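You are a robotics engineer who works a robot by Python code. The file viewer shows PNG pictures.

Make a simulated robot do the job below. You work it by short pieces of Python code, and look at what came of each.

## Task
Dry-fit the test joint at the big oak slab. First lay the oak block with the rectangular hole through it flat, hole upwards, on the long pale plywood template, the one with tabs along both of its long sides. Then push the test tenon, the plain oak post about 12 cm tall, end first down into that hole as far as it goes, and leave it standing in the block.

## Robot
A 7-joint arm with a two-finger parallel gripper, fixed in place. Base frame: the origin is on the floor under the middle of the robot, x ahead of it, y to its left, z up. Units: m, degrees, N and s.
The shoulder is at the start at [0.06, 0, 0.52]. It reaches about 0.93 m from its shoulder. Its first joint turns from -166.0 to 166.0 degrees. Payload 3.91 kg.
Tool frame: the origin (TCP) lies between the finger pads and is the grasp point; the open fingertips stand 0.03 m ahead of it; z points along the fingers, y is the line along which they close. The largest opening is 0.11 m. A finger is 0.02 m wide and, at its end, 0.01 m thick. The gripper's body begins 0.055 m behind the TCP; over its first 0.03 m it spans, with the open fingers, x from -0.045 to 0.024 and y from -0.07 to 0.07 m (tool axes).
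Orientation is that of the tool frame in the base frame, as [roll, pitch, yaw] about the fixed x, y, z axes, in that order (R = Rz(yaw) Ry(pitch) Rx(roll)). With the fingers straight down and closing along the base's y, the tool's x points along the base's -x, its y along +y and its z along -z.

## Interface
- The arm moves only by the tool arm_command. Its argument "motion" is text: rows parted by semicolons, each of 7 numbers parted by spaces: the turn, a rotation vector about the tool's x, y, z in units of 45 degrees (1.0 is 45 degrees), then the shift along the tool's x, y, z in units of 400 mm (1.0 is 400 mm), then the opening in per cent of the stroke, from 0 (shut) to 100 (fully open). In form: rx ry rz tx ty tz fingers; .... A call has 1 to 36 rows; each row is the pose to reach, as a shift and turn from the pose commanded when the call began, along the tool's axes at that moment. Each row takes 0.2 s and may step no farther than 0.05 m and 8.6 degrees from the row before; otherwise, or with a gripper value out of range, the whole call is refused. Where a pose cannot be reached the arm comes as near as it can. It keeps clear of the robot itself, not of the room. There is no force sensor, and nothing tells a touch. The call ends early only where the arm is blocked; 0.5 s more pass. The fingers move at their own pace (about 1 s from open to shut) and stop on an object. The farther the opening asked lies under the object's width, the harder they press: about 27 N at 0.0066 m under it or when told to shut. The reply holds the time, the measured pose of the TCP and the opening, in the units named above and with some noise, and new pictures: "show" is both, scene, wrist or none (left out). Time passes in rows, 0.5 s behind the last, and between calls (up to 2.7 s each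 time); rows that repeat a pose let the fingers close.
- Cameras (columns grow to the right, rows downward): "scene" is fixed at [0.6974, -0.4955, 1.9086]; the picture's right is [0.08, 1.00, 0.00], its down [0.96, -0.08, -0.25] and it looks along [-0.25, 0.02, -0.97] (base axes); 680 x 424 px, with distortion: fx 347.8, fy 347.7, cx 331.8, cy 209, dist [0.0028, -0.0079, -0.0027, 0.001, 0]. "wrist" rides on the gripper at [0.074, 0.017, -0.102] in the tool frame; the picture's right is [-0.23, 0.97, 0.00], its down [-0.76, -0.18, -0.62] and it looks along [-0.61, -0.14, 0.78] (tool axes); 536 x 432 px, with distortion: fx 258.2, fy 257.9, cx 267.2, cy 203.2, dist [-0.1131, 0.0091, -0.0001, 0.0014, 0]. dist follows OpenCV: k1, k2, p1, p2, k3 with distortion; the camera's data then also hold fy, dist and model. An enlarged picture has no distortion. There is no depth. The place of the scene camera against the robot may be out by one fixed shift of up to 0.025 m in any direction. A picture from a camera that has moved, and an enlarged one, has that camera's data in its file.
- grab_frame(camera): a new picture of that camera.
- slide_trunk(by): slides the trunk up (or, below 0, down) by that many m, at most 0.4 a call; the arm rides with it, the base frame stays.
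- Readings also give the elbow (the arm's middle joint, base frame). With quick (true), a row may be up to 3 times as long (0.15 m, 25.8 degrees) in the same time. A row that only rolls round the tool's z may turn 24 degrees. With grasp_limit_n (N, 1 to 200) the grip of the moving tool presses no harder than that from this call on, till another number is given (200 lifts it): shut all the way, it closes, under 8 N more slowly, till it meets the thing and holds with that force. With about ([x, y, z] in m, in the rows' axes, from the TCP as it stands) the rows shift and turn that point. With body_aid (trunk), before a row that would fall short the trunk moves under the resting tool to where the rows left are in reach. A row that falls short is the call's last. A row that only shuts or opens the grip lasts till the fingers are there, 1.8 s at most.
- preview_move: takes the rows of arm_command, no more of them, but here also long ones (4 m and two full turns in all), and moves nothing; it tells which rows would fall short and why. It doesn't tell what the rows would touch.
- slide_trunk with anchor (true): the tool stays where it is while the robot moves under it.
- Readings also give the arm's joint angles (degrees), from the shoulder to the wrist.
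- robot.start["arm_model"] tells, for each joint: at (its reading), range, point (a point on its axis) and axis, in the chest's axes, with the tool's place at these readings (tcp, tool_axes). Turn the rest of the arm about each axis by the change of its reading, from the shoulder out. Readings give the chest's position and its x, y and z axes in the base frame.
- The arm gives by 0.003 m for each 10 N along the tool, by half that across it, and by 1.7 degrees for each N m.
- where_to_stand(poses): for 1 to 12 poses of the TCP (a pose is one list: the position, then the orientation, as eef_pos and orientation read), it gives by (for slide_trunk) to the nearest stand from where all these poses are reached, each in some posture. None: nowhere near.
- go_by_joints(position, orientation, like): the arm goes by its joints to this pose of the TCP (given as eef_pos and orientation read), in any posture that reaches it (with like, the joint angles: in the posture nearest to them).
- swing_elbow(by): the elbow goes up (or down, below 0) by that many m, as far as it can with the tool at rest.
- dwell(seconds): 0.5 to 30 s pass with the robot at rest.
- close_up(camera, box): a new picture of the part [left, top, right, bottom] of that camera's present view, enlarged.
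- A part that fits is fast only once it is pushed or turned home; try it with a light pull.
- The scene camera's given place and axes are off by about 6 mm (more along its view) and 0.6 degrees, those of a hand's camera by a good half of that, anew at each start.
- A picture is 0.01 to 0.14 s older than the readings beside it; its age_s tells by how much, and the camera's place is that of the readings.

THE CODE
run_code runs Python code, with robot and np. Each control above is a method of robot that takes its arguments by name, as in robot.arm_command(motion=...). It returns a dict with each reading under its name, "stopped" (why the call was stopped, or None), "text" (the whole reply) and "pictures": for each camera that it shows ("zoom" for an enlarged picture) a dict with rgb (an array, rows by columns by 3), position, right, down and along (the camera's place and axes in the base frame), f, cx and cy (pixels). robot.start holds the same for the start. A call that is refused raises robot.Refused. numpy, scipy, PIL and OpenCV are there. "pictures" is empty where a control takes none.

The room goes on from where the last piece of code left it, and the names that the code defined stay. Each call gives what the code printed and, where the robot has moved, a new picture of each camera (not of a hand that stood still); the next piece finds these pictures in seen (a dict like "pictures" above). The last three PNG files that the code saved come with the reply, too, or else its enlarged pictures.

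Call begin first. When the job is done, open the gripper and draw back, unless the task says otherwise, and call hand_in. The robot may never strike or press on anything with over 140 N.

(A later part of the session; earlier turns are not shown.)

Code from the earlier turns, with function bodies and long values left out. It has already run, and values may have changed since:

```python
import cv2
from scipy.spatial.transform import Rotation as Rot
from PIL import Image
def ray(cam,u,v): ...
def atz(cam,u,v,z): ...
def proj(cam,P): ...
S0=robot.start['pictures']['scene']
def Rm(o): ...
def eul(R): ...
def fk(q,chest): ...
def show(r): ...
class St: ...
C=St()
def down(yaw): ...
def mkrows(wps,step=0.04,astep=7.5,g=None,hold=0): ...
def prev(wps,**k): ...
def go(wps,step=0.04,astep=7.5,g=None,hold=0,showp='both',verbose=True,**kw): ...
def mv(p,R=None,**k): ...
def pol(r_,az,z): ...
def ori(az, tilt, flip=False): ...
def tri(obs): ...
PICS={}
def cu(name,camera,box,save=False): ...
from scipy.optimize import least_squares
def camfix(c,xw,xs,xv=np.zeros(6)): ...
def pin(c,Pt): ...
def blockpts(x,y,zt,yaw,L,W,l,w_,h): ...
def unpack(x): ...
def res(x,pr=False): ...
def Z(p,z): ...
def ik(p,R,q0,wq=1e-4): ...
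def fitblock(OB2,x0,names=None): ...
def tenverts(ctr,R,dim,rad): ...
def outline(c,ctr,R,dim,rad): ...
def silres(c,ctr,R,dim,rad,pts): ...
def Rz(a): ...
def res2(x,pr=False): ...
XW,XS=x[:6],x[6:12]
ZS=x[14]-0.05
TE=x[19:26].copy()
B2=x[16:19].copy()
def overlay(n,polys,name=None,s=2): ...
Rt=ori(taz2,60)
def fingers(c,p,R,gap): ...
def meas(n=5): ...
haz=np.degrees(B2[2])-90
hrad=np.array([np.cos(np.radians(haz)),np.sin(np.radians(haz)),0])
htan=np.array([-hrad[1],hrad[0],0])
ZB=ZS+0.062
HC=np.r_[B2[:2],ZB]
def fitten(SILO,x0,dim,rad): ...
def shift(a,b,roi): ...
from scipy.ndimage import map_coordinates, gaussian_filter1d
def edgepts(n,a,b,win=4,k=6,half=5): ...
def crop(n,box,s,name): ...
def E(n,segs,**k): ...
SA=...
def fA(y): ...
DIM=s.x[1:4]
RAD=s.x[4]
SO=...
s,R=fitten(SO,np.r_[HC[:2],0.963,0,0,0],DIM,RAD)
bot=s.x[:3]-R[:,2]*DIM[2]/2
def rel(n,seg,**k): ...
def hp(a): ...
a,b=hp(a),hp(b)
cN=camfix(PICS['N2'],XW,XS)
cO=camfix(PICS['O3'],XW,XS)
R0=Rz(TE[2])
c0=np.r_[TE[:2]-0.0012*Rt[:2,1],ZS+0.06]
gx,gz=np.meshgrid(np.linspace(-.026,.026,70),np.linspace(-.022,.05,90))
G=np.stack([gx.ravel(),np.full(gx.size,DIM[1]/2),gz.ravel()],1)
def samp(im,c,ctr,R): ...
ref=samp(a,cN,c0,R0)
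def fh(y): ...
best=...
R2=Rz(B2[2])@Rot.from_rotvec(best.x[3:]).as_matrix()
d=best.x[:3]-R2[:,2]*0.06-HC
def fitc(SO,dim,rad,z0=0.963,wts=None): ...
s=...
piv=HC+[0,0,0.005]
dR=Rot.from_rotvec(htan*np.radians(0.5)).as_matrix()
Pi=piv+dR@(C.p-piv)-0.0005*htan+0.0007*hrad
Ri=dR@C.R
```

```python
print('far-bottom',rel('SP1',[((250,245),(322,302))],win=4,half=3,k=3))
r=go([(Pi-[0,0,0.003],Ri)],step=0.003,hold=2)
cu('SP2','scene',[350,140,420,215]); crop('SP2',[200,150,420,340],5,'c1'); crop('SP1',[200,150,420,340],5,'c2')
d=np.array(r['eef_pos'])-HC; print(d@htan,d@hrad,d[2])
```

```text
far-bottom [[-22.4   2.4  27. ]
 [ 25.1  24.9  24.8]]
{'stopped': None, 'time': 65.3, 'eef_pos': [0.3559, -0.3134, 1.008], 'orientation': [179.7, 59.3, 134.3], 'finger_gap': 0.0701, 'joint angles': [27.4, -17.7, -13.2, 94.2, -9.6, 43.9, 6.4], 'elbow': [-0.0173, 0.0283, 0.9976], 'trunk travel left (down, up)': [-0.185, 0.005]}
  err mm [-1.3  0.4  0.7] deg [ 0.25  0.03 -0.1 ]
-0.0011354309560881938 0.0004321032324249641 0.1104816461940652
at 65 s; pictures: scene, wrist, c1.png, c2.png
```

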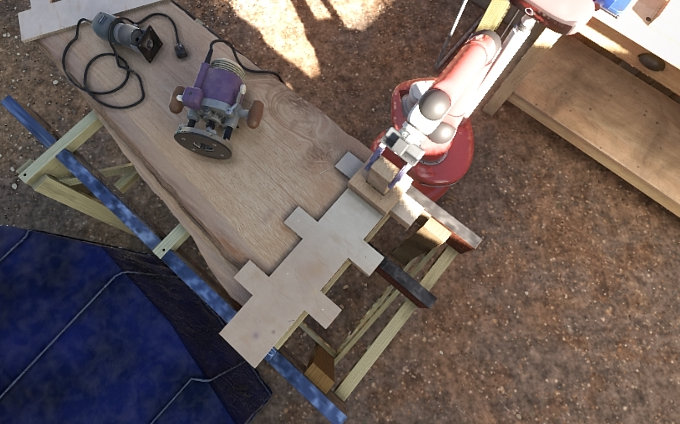

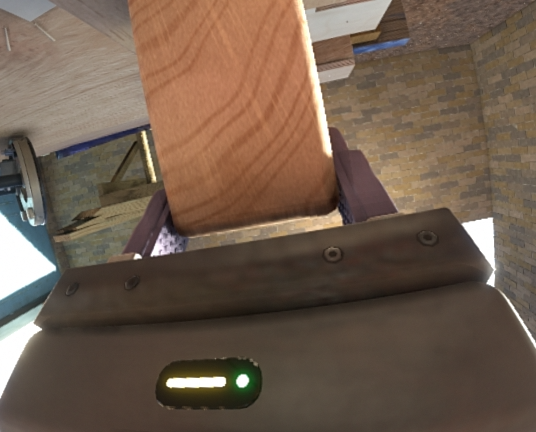

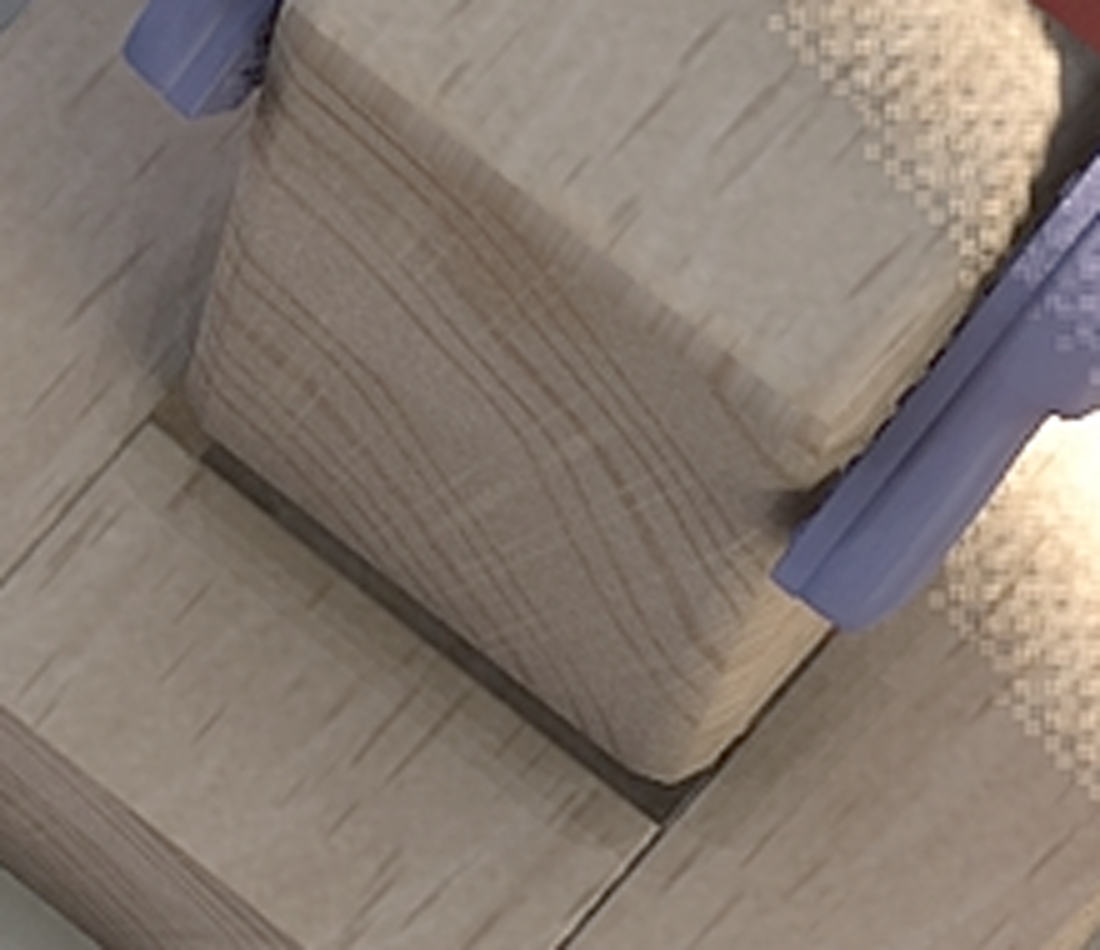

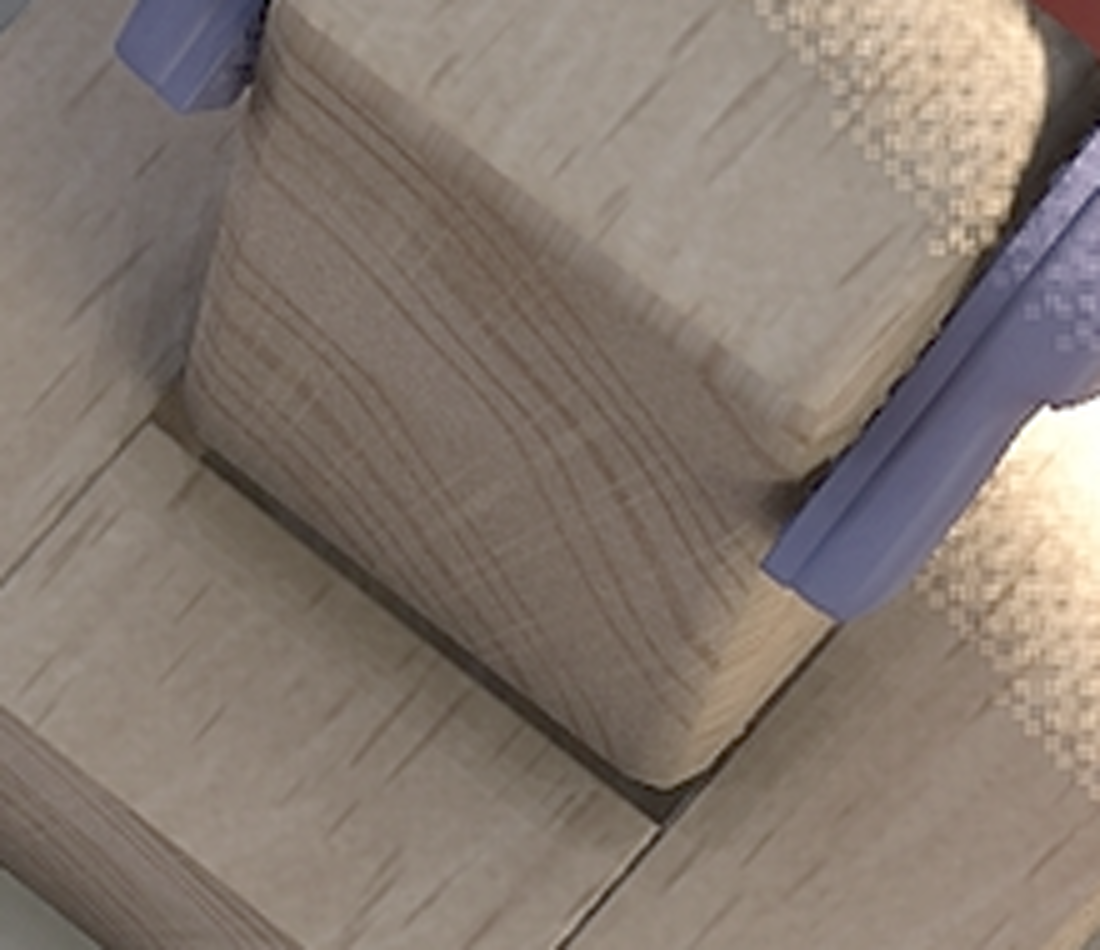

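```python
def rep(r):
    ep=np.array(r['eef_pos'])-C.p; ea=np.degrees(Rot.from_matrix(Rm(r['orientation'])@C.R.T).as_rotvec()); d=np.array(r['eef_pos'])-HC
    print('pos(tan,rad,z) %.1f %.1f %.1f | err %.1f %.1f %.1f | rot about tan %.2f rad %.2f z %.2f | gap %.4f'%(1e3*d@htan,1e3*d@hrad,1e3*d[2],1e3*ep@htan,1e3*ep@hrad,1e3*ep[2],ea@htan,ea@hrad,ea[2],r['finger_gap']))
def at(t,ra,dz): return Pi+1e-3*(t*htan+ra*hrad+np.array([0,0,dz]))
r=go([(at(-0.9,-0.2,-3),Ri)],hold=2,verbose=False,showp='scene'); rep(r)
r=go([(at(-0.9,-0.2,-10),Ri)],step=0.001,hold=2,verbose=False); rep(r)
cu('SP3','scene',[350,140,420,215]); crop('SP3',[200,150,420,340],5,'c1')
```

```text
pos(tan,rad,z) -1.7 0.9 111.9 | err -0.3 -0.6 2.1 | rot about tan 0.20 rad 0.15 z -0.10 | gap 0.0701
pos(tan,rad,z) -0.1 -1.2 107.8 | err 1.3 -2.6 5.0 | rot about tan -0.70 rad -0.10 z 0.06 | gap 0.0701
at 68 s; pictures: scene, wrist, c1.png
```

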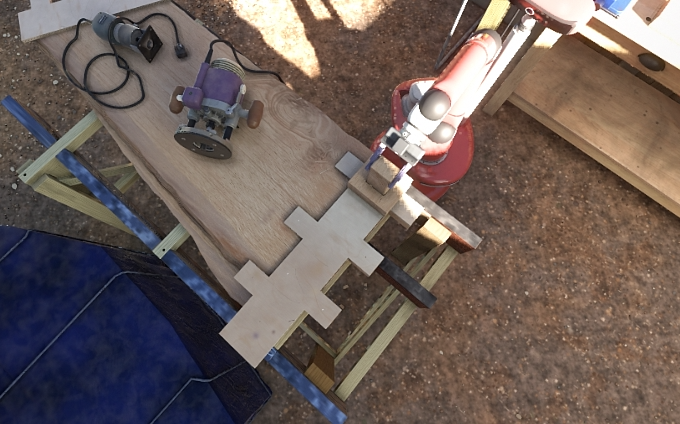

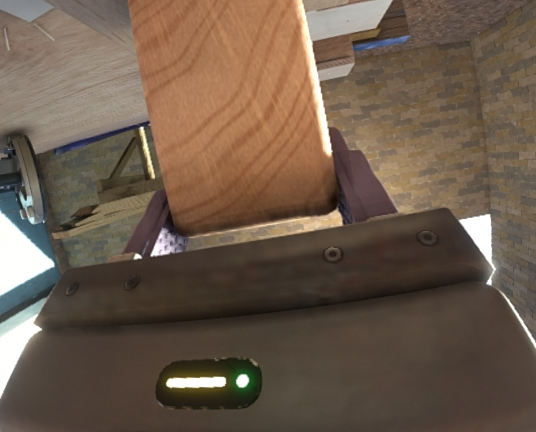

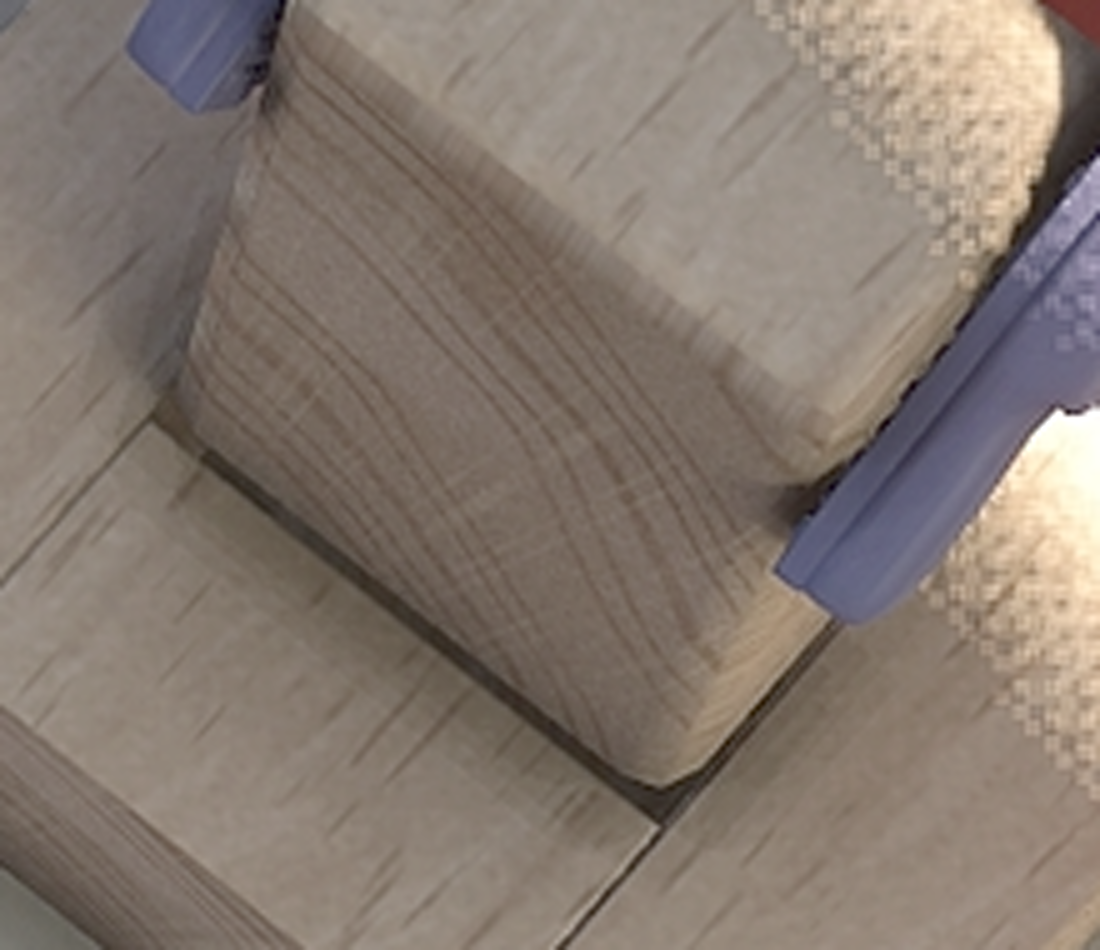

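```python
P0=at(-0.8,-0.8,-5.6); K0=HC+0.025*hrad-0.035*htan
def kp(t,ra,dz,al,be):
    dR=Rot.from_rotvec(htan*np.radians(al)+hrad*np.radians(be)).as_matrix()
    return (K0+1e-3*(t*htan+ra*hrad+np.array([0,0,dz]))+dR@(P0-K0),dR@Ri)
def blk(n):
    f=rel(n,[((145,245),(335,400))],win=9,k=5); l=rel(n,[((140,226),(215,142))],win=9,k=4)
    print('block far edge rad',f[1],'left edge tan',l[0])
r=go([(at(-0.9,-0.2,-1),Ri)],step=0.003,verbose=False,showp='none')
r=go([kp(2,-2,3,4,3)],astep=1,step=0.003,hold=1,verbose=False,showp='none'); rep(r)
r=go([kp(2,-2,-2.7,4,3)],step=0.001,hold=2,verbose=False,showp='none'); rep(r)
cu('SQ1','scene',[350,140,420,215]); blk('SQ1'); crop('SQ1',[120,60,520,424],2.5,'c1')
r=go([kp(-1.3,1.3,-2.7,4,3)],step=0.0006,hold=2,verbose=False); rep(r)
cu('SQ2','scene',[350,140,420,215]); blk('SQ2'); crop('SQ2',[120,60,520,424],2.5,'c2')
```

```text
pos(tan,rad,z) -5.5 6.7 114.2 | err -0.5 0.2 0.9 | rot about tan -0.23 rad 0.16 z -0.05 | gap 0.0701
pos(tan,rad,z) -6.0 7.0 107.7 | err -1.1 0.5 0.1 | rot about tan -0.33 rad 0.10 z -0.03 | gap 0.0701
block far edge rad [60.2 60.1 60.1 59.9 59.8] left edge tan [-75.4 -75.4 -75.3 -70.1]
pos(tan,rad,z) -7.3 8.5 108.7 | err 1.0 -1.2 1.1 | rot about tan -0.05 rad 0.35 z -0.20 | gap 0.0701
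block far edge rad [61.  61.  60.8 60.5 60.5] left edge tan [-76.  -75.9 -76.  -73.3]
at 75 s; pictures: scene, wrist, c1.png, c2.png
```

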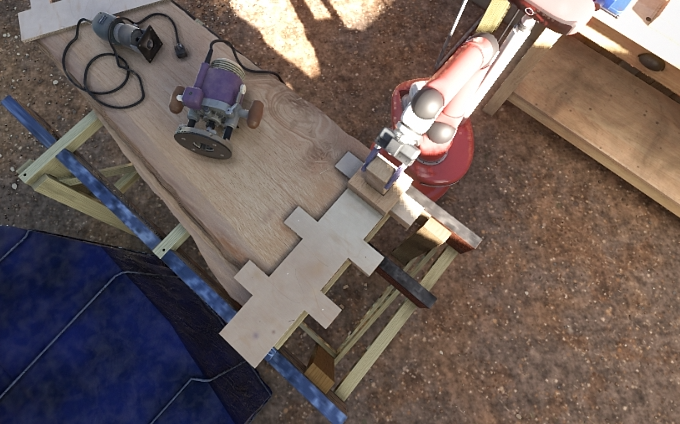

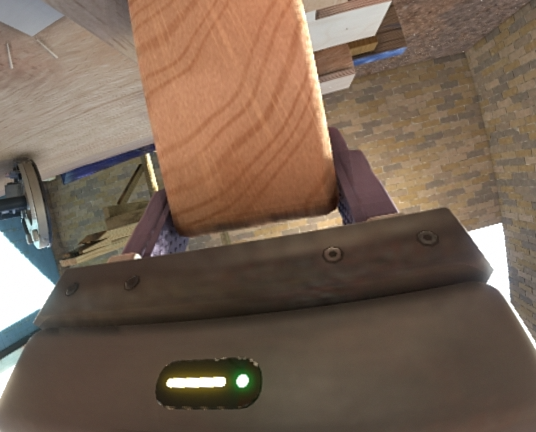

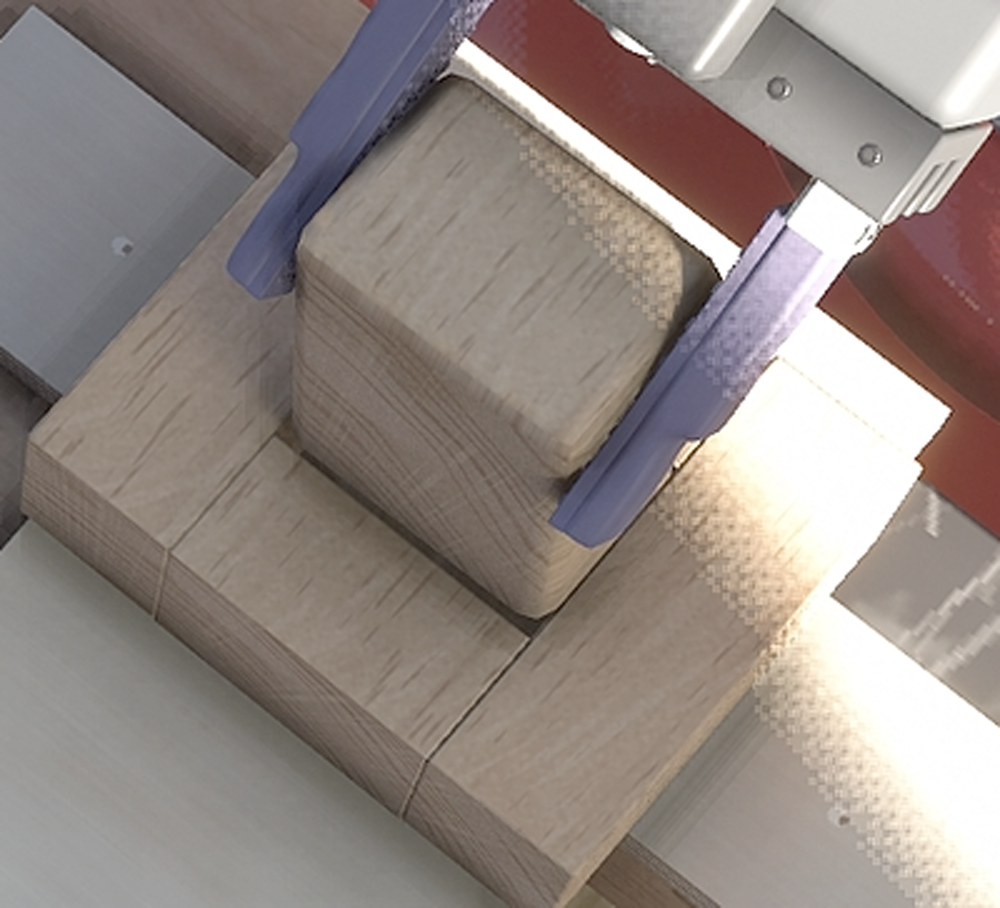

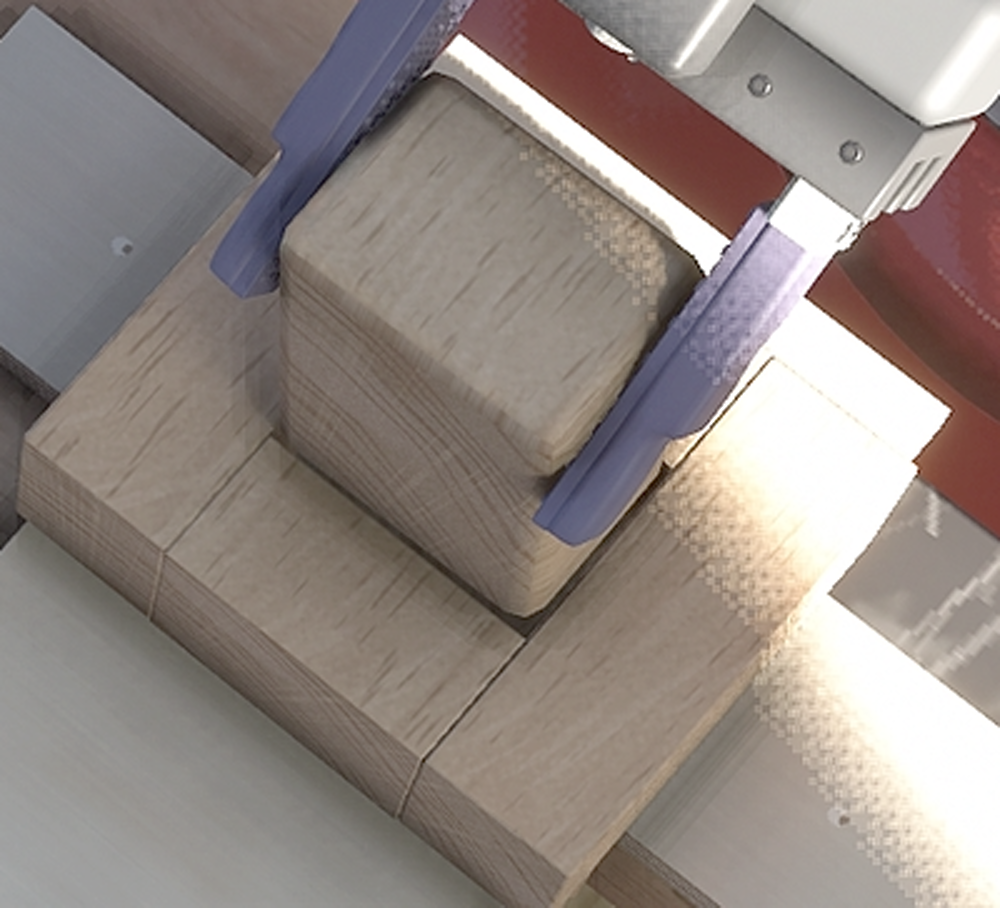

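```python
r=go([kp(-1.8,1.8,-3.2,2,1.5),kp(-2.1,2.1,-3.8,0,0)],step=0.0008,astep=0.4,hold=2,verbose=False,showp='none'); rep(r)
cu('SQ3','scene',[350,140,420,215]); blk('SQ3'); crop('SQ3',[120,60,520,424],2.5,'c1')
r=go([kp(-1.7,1.7,-9,0,0)],step=0.001,hold=2,verbose=False); rep(r)
cu('SQ4','scene',[350,140,420,215]); blk('SQ4'); crop('SQ4',[120,60,520,424],2.5,'c2')
```

```text
pos(tan,rad,z) -4.2 3.8 104.5 | err -0.8 0.9 1.1 | rot about tan 0.10 rad 0.20 z 0.08 | gap 0.0701
block far edge rad [62.2 62.2 62.2 62.  61.8] left edge tan [-77.5 -77.4 -77.5 -77.8]
pos(tan,rad,z) -3.5 2.6 98.4 | err -0.5 0.1 0.2 | rot about tan -0.00 rad 0.15 z 0.10 | gap 0.0701
block far edge rad [62.2 62.2 62.  62.  61.8] left edge tan [-77.6 -77.4 -77.7 -77.8]
at 80 s; pictures: scene, wrist, c1.png, c2.png
```

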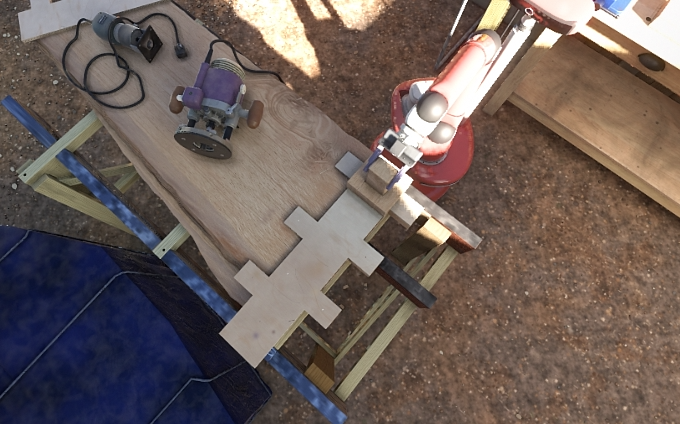

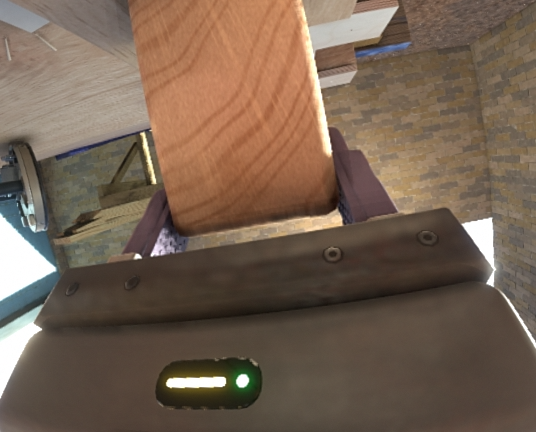

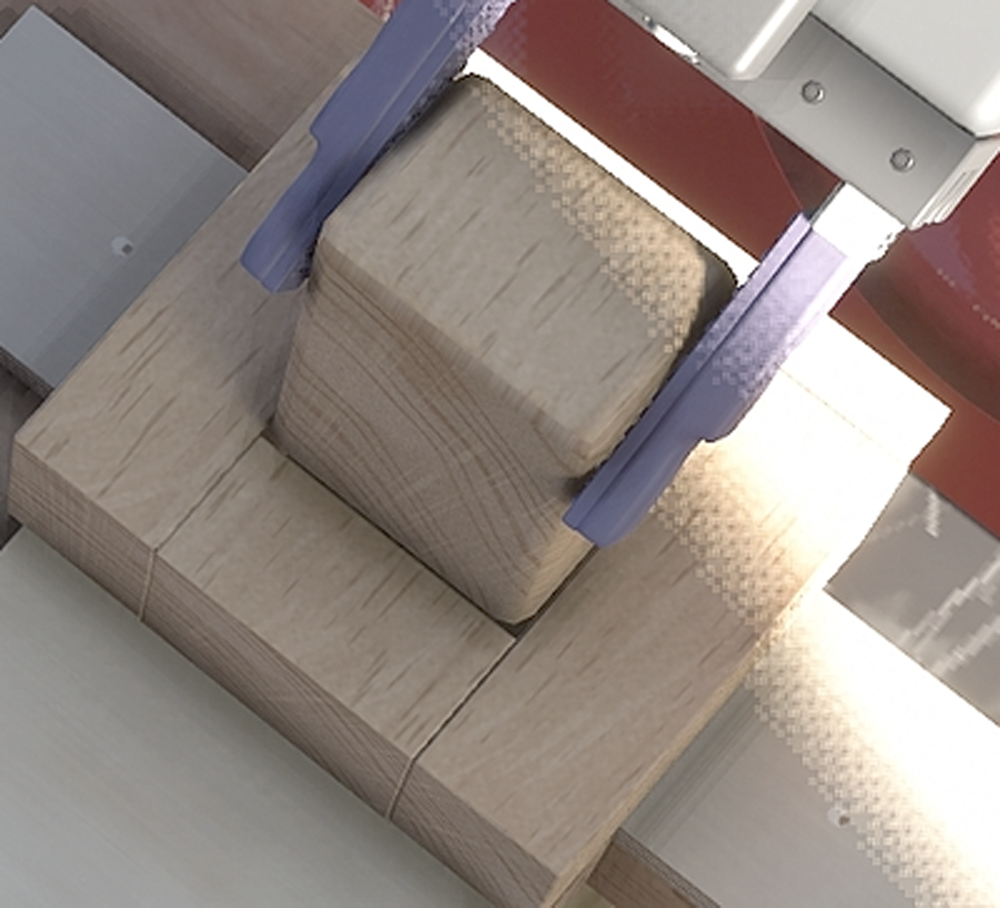

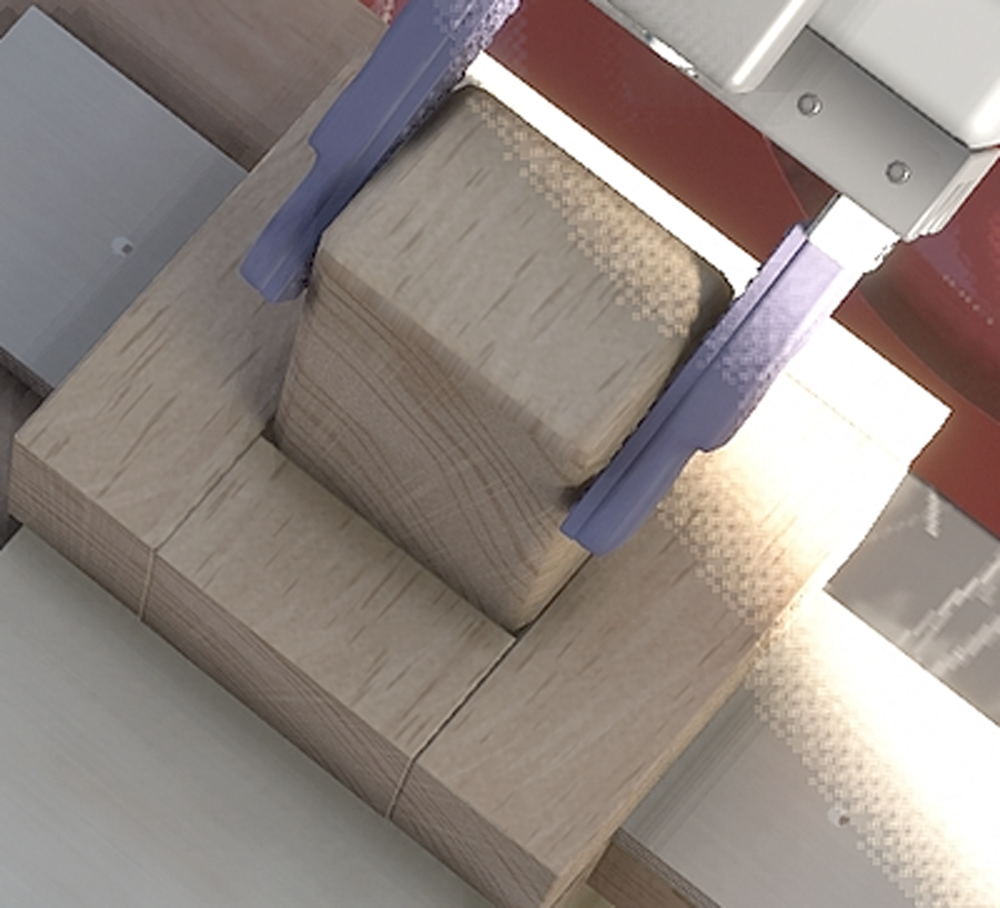

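```python
for dz in (-18,-28,-38,-46):
    r=go([kp(-1.7,1.7,dz,0,0)],step=0.0015,hold=2,verbose=False,showp='none'); rep(r)
    if r['eef_pos'][2]-C.p[2]>0.004: print('resistance'); break
cu('P2','wrist',[100,0,440,274],True); print(shift('O3','P2',[120,100,310,330]))
cu('SQ5','scene',[350,140,420,215]); blk('SQ5'); crop('SQ5',[120,60,520,424],2.5,'c1')
```

```text
pos(tan,rad,z) -4.4 2.0 88.9 | err -1.4 -0.5 -0.3 | rot about tan -0.00 rad 0.20 z 0.28 | gap 0.0701
pos(tan,rad,z) -2.4 2.1 79.9 | err 0.6 -0.4 0.7 | rot about tan -0.00 rad 0.15 z 0.10 | gap 0.0701
pos(tan,rad,z) -4.0 2.2 70.3 | err -1.0 -0.3 1.1 | rot about tan -0.00 rad 0.15 z 0.10 | gap 0.0701
pos(tan,rad,z) -3.5 1.4 61.5 | err -0.5 -1.1 0.3 | rot about tan 0.10 rad 0.15 z 0.20 | gap 0.0701
((-0.16451205243822642, -0.08610613866878225), 1.0168427851465014)
block far edge rad [62.1 62.1 61.9 61.9 61.6] left edge tan [-77.6 -77.6 -77.7 -77.8]
at 87 s; pictures: scene, wrist, P2.png, c1.png
```

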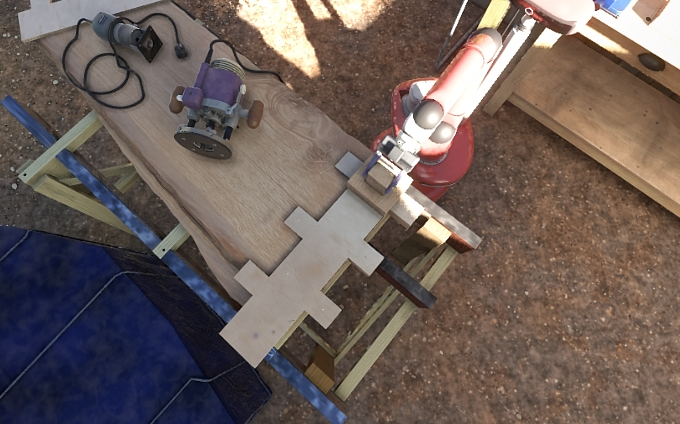

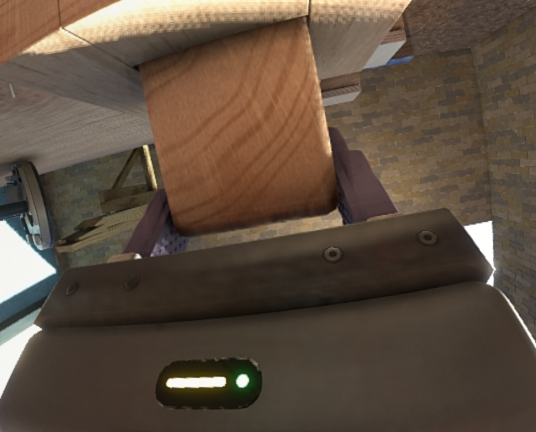

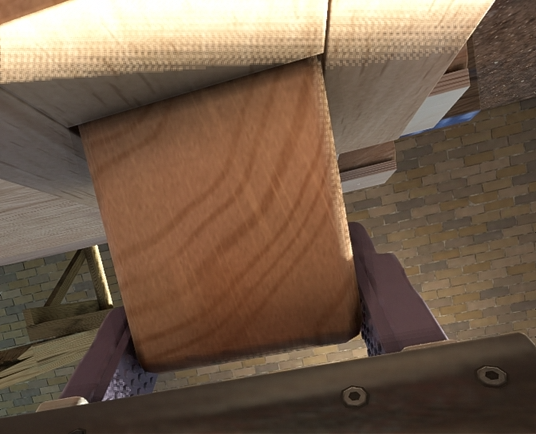

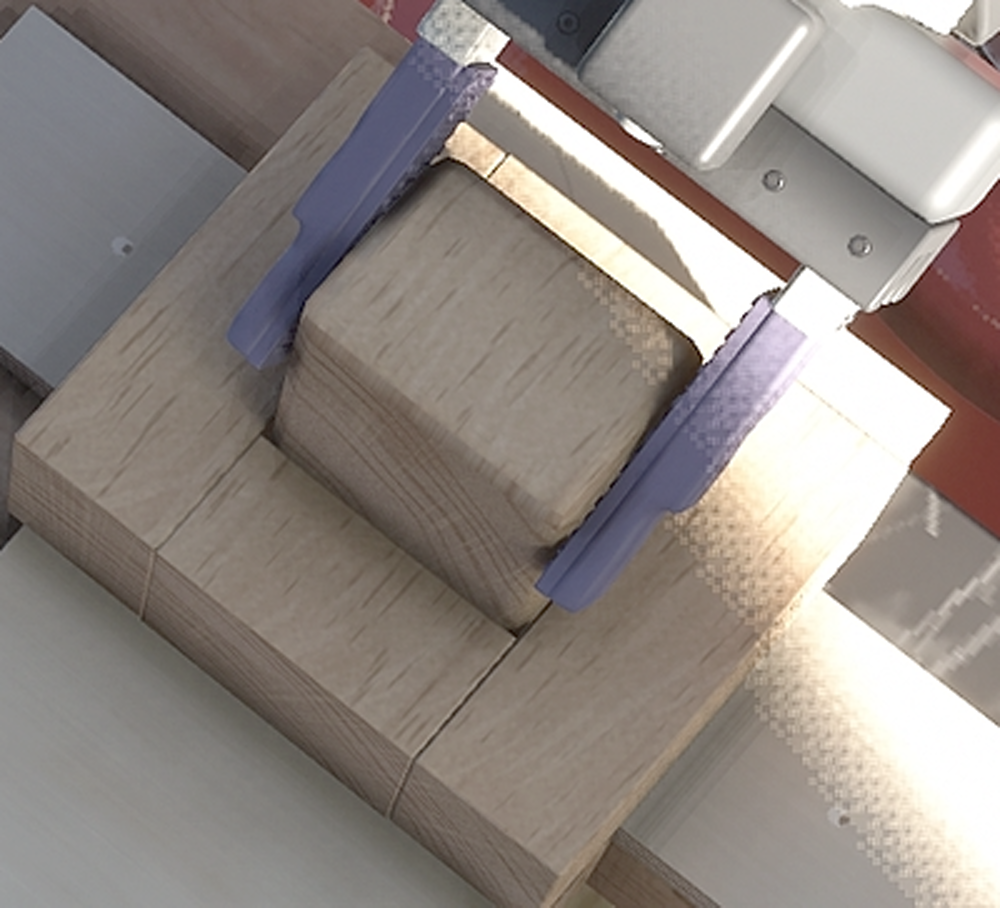

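```python
for dz in (-50,-53,-56):
    r=go([kp(-1.7,1.7,dz,0,0)],step=0.001,hold=2,verbose=False,showp='none'); rep(r)
cu('P3','wrist',[100,0,440,274],True); print(shift('P2','P3',[130,150,310,330]))
r=go([kp(-1.7,1.7,-50.5,0,0)],step=0.0015,hold=1,verbose=False); rep(r)
```

```text
pos(tan,rad,z) -3.4 1.9 58.0 | err -0.4 -0.7 0.8 | rot about tan -0.00 rad 0.20 z 0.08 | gap 0.0701
pos(tan,rad,z) -3.0 1.7 57.6 | err 0.0 -0.8 3.4 | rot about tan -0.10 rad -0.05 z 0.15 | gap 0.0701
pos(tan,rad,z) -3.0 1.6 57.6 | err -0.0 -0.9 6.4 | rot about tan -0.10 rad 0.00 z 0.14 | gap 0.0701
((0.02566071996736241, 0.007224846431441279), 0.9698723503395363)
pos(tan,rad,z) -3.2 1.9 57.7 | err -0.2 -0.7 1.0 | rot about tan -0.00 rad 0.10 z 0.11 | gap 0.0701
at 92 s; pictures: scene, wrist, P3.png
```

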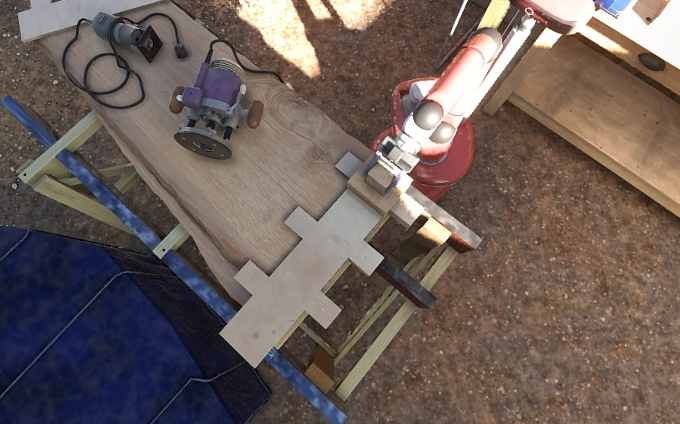

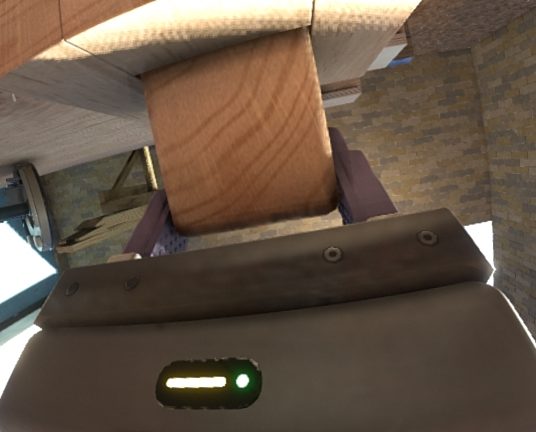

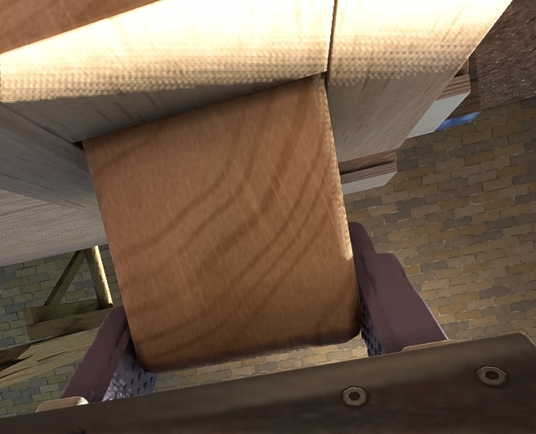

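```python
r=mv(C.p,g=100,hold=5,verbose=False,showp='none'); rep(r)
p1=C.p-0.03*hrad+[0,0,0.03]; p2=C.p-0.07*hrad+[0,0,0.085]
w=[(p1,C.R),(p2,ori(haz,40))]
prev(w)
r=go(w,step=0.012,astep=4,hold=2)
cu('Z1','wrist',[100,0,440,274],True); cu('SZ','scene',[325,135,438,226],True)
```

```text
pos(tan,rad,z) -3.7 2.1 57.6 | err -0.7 -0.4 0.9 | rot about tan 0.10 rad -0.00 z 0.14 | gap 0.1098
every row is in reach
{'stopped': None, 'time': 96.8, 'eef_pos': [0.3062, -0.2652, 1.04], 'orientation': [-180.0, 40.1, 134.8], 'finger_gap': 0.1098, 'joint angles': [26.5, -15.3, -13.5, 76.8, -6.5, 78.1, 3.3], 'elbow': [-0.0005, 0.0196, 0.9994], 'trunk travel left (down, up)': [-0.185, 0.005]}
  err mm [-0.7  1.2  0.8] deg [-0.07 -0.07  0.14]
at 97 s; pictures: scene, wrist, Z1.png, SZ.png
```

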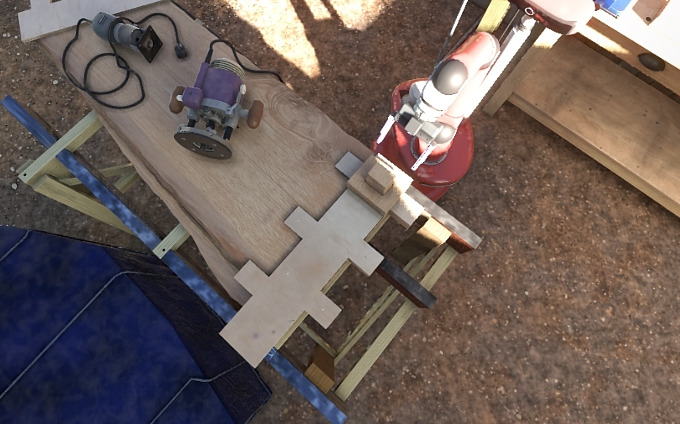

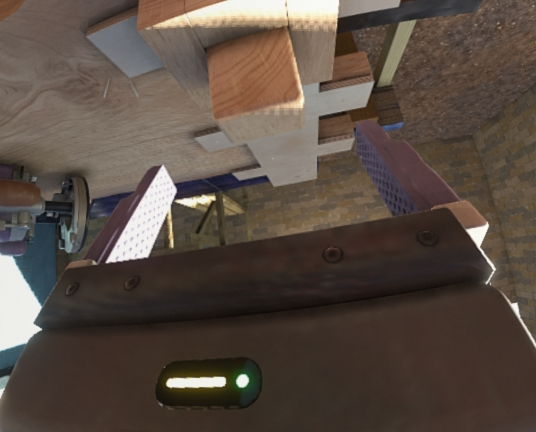

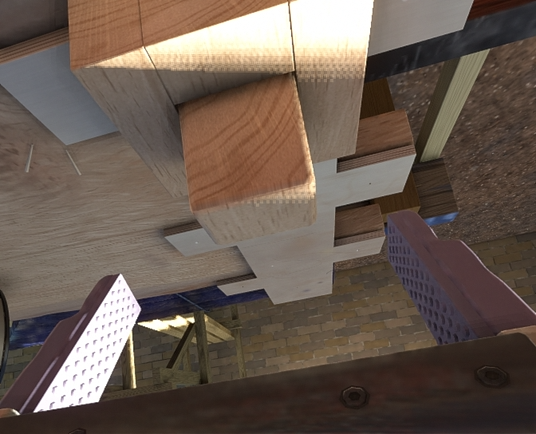

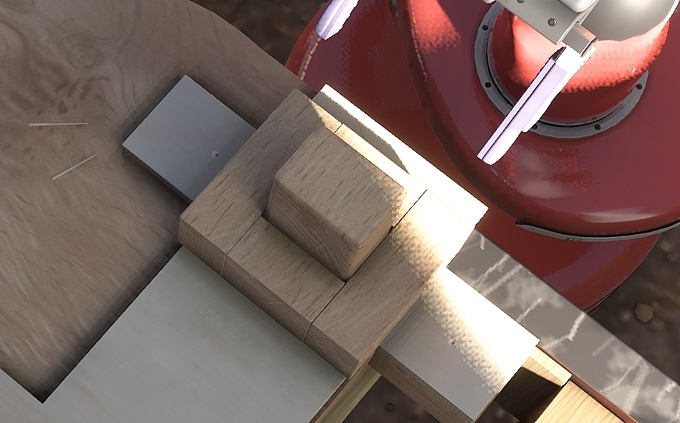

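```python
H2=HC-0.0023*htan+0.002*hrad
c=camfix(PICS['Z1'],XW,XS); bp=blockpts(*H2,B2[2],0.15,0.12,0.0705,0.0505,0.05)
overlay('Z1',[(outline(c,H2+[0,0,0.01],Rz(B2[2]),[0.0697,0.0495,0.12],0.005)[0],(0,255,0)),(pin(c,[bp[k] for k in['bN','bE','bS','bW']]),(255,0,0))])
w=[(pol(0.36,-10,1.04),ori(-10,35))]
prev(w); r=go(w,step=0.025,astep=4,hold=2)
a=S0['rgb']; b=r['pictures']['scene']['rgb']
Image.fromarray(cv2.resize(np.hstack([a[:400,:500],b[:400,:500]]),None,fx=1.4,fy=1.4,interpolation=cv2.INTER_CUBIC)).save('cmp.png')
```

```text
every row is in reach
{'stopped': None, 'time': 99.7, 'eef_pos': [0.4141, -0.0622, 1.0422], 'orientation': [179.7, 34.8, 169.8], 'finger_gap': 0.1098, 'joint angles': [12.7, -11.6, 1.7, 71.7, 1.0, 85.1, -0.5], 'elbow': [0.0241, 0.0081, 1.0055], 'trunk travel left (down, up)': [-0.185, 0.005]}
  err mm [-0.4  0.3  2.2] deg [ 0.28  0.15 -0.03]
at 100 s; pictures: scene, wrist, Z1_ov.png, cmp.png
```

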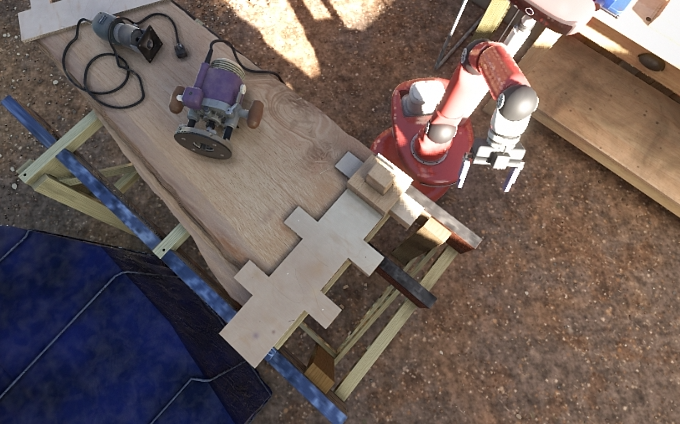

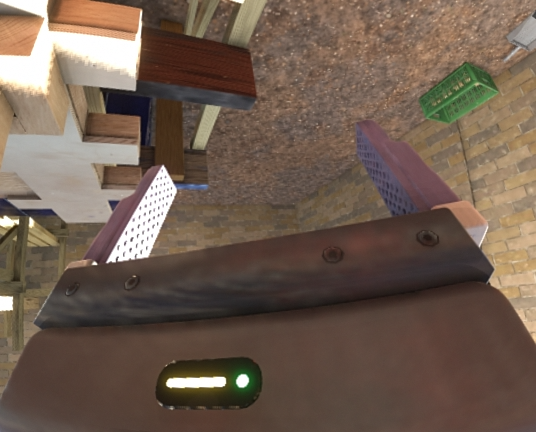

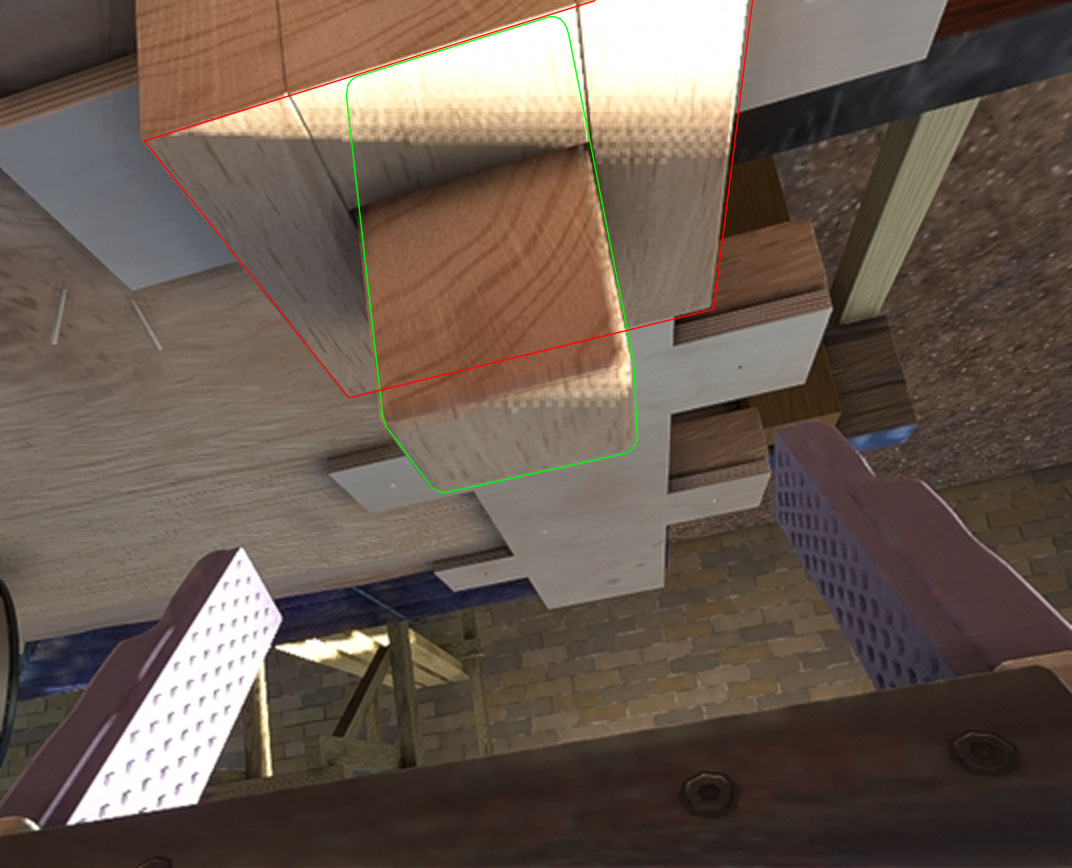

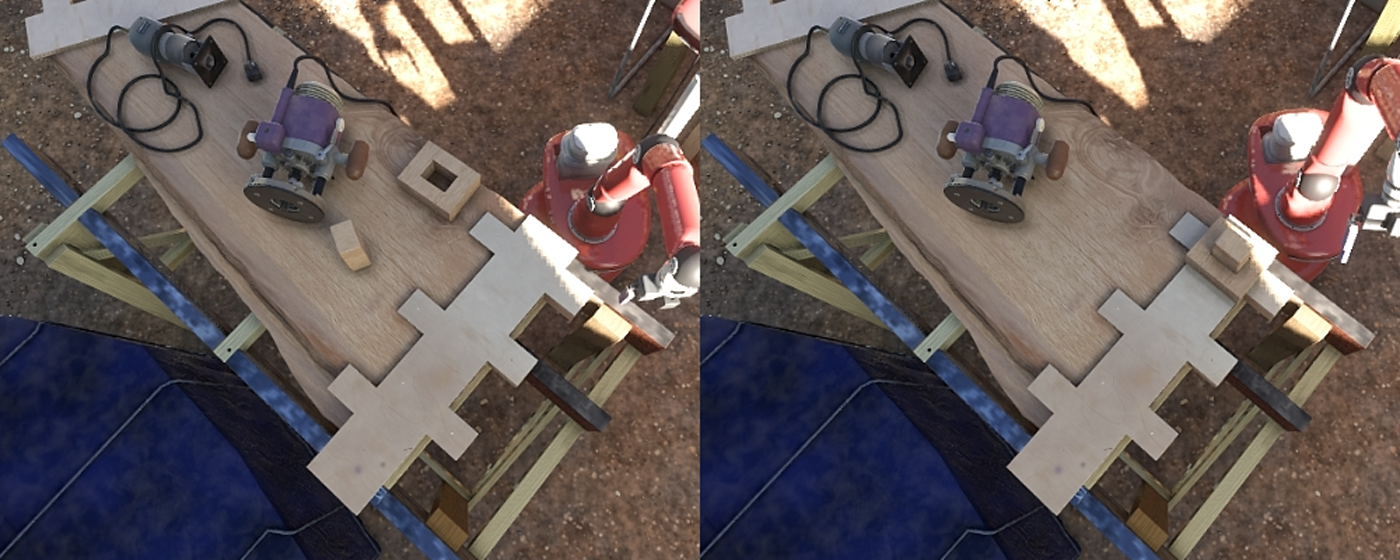

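Request:
hand_in()

```text
Handed in.
```

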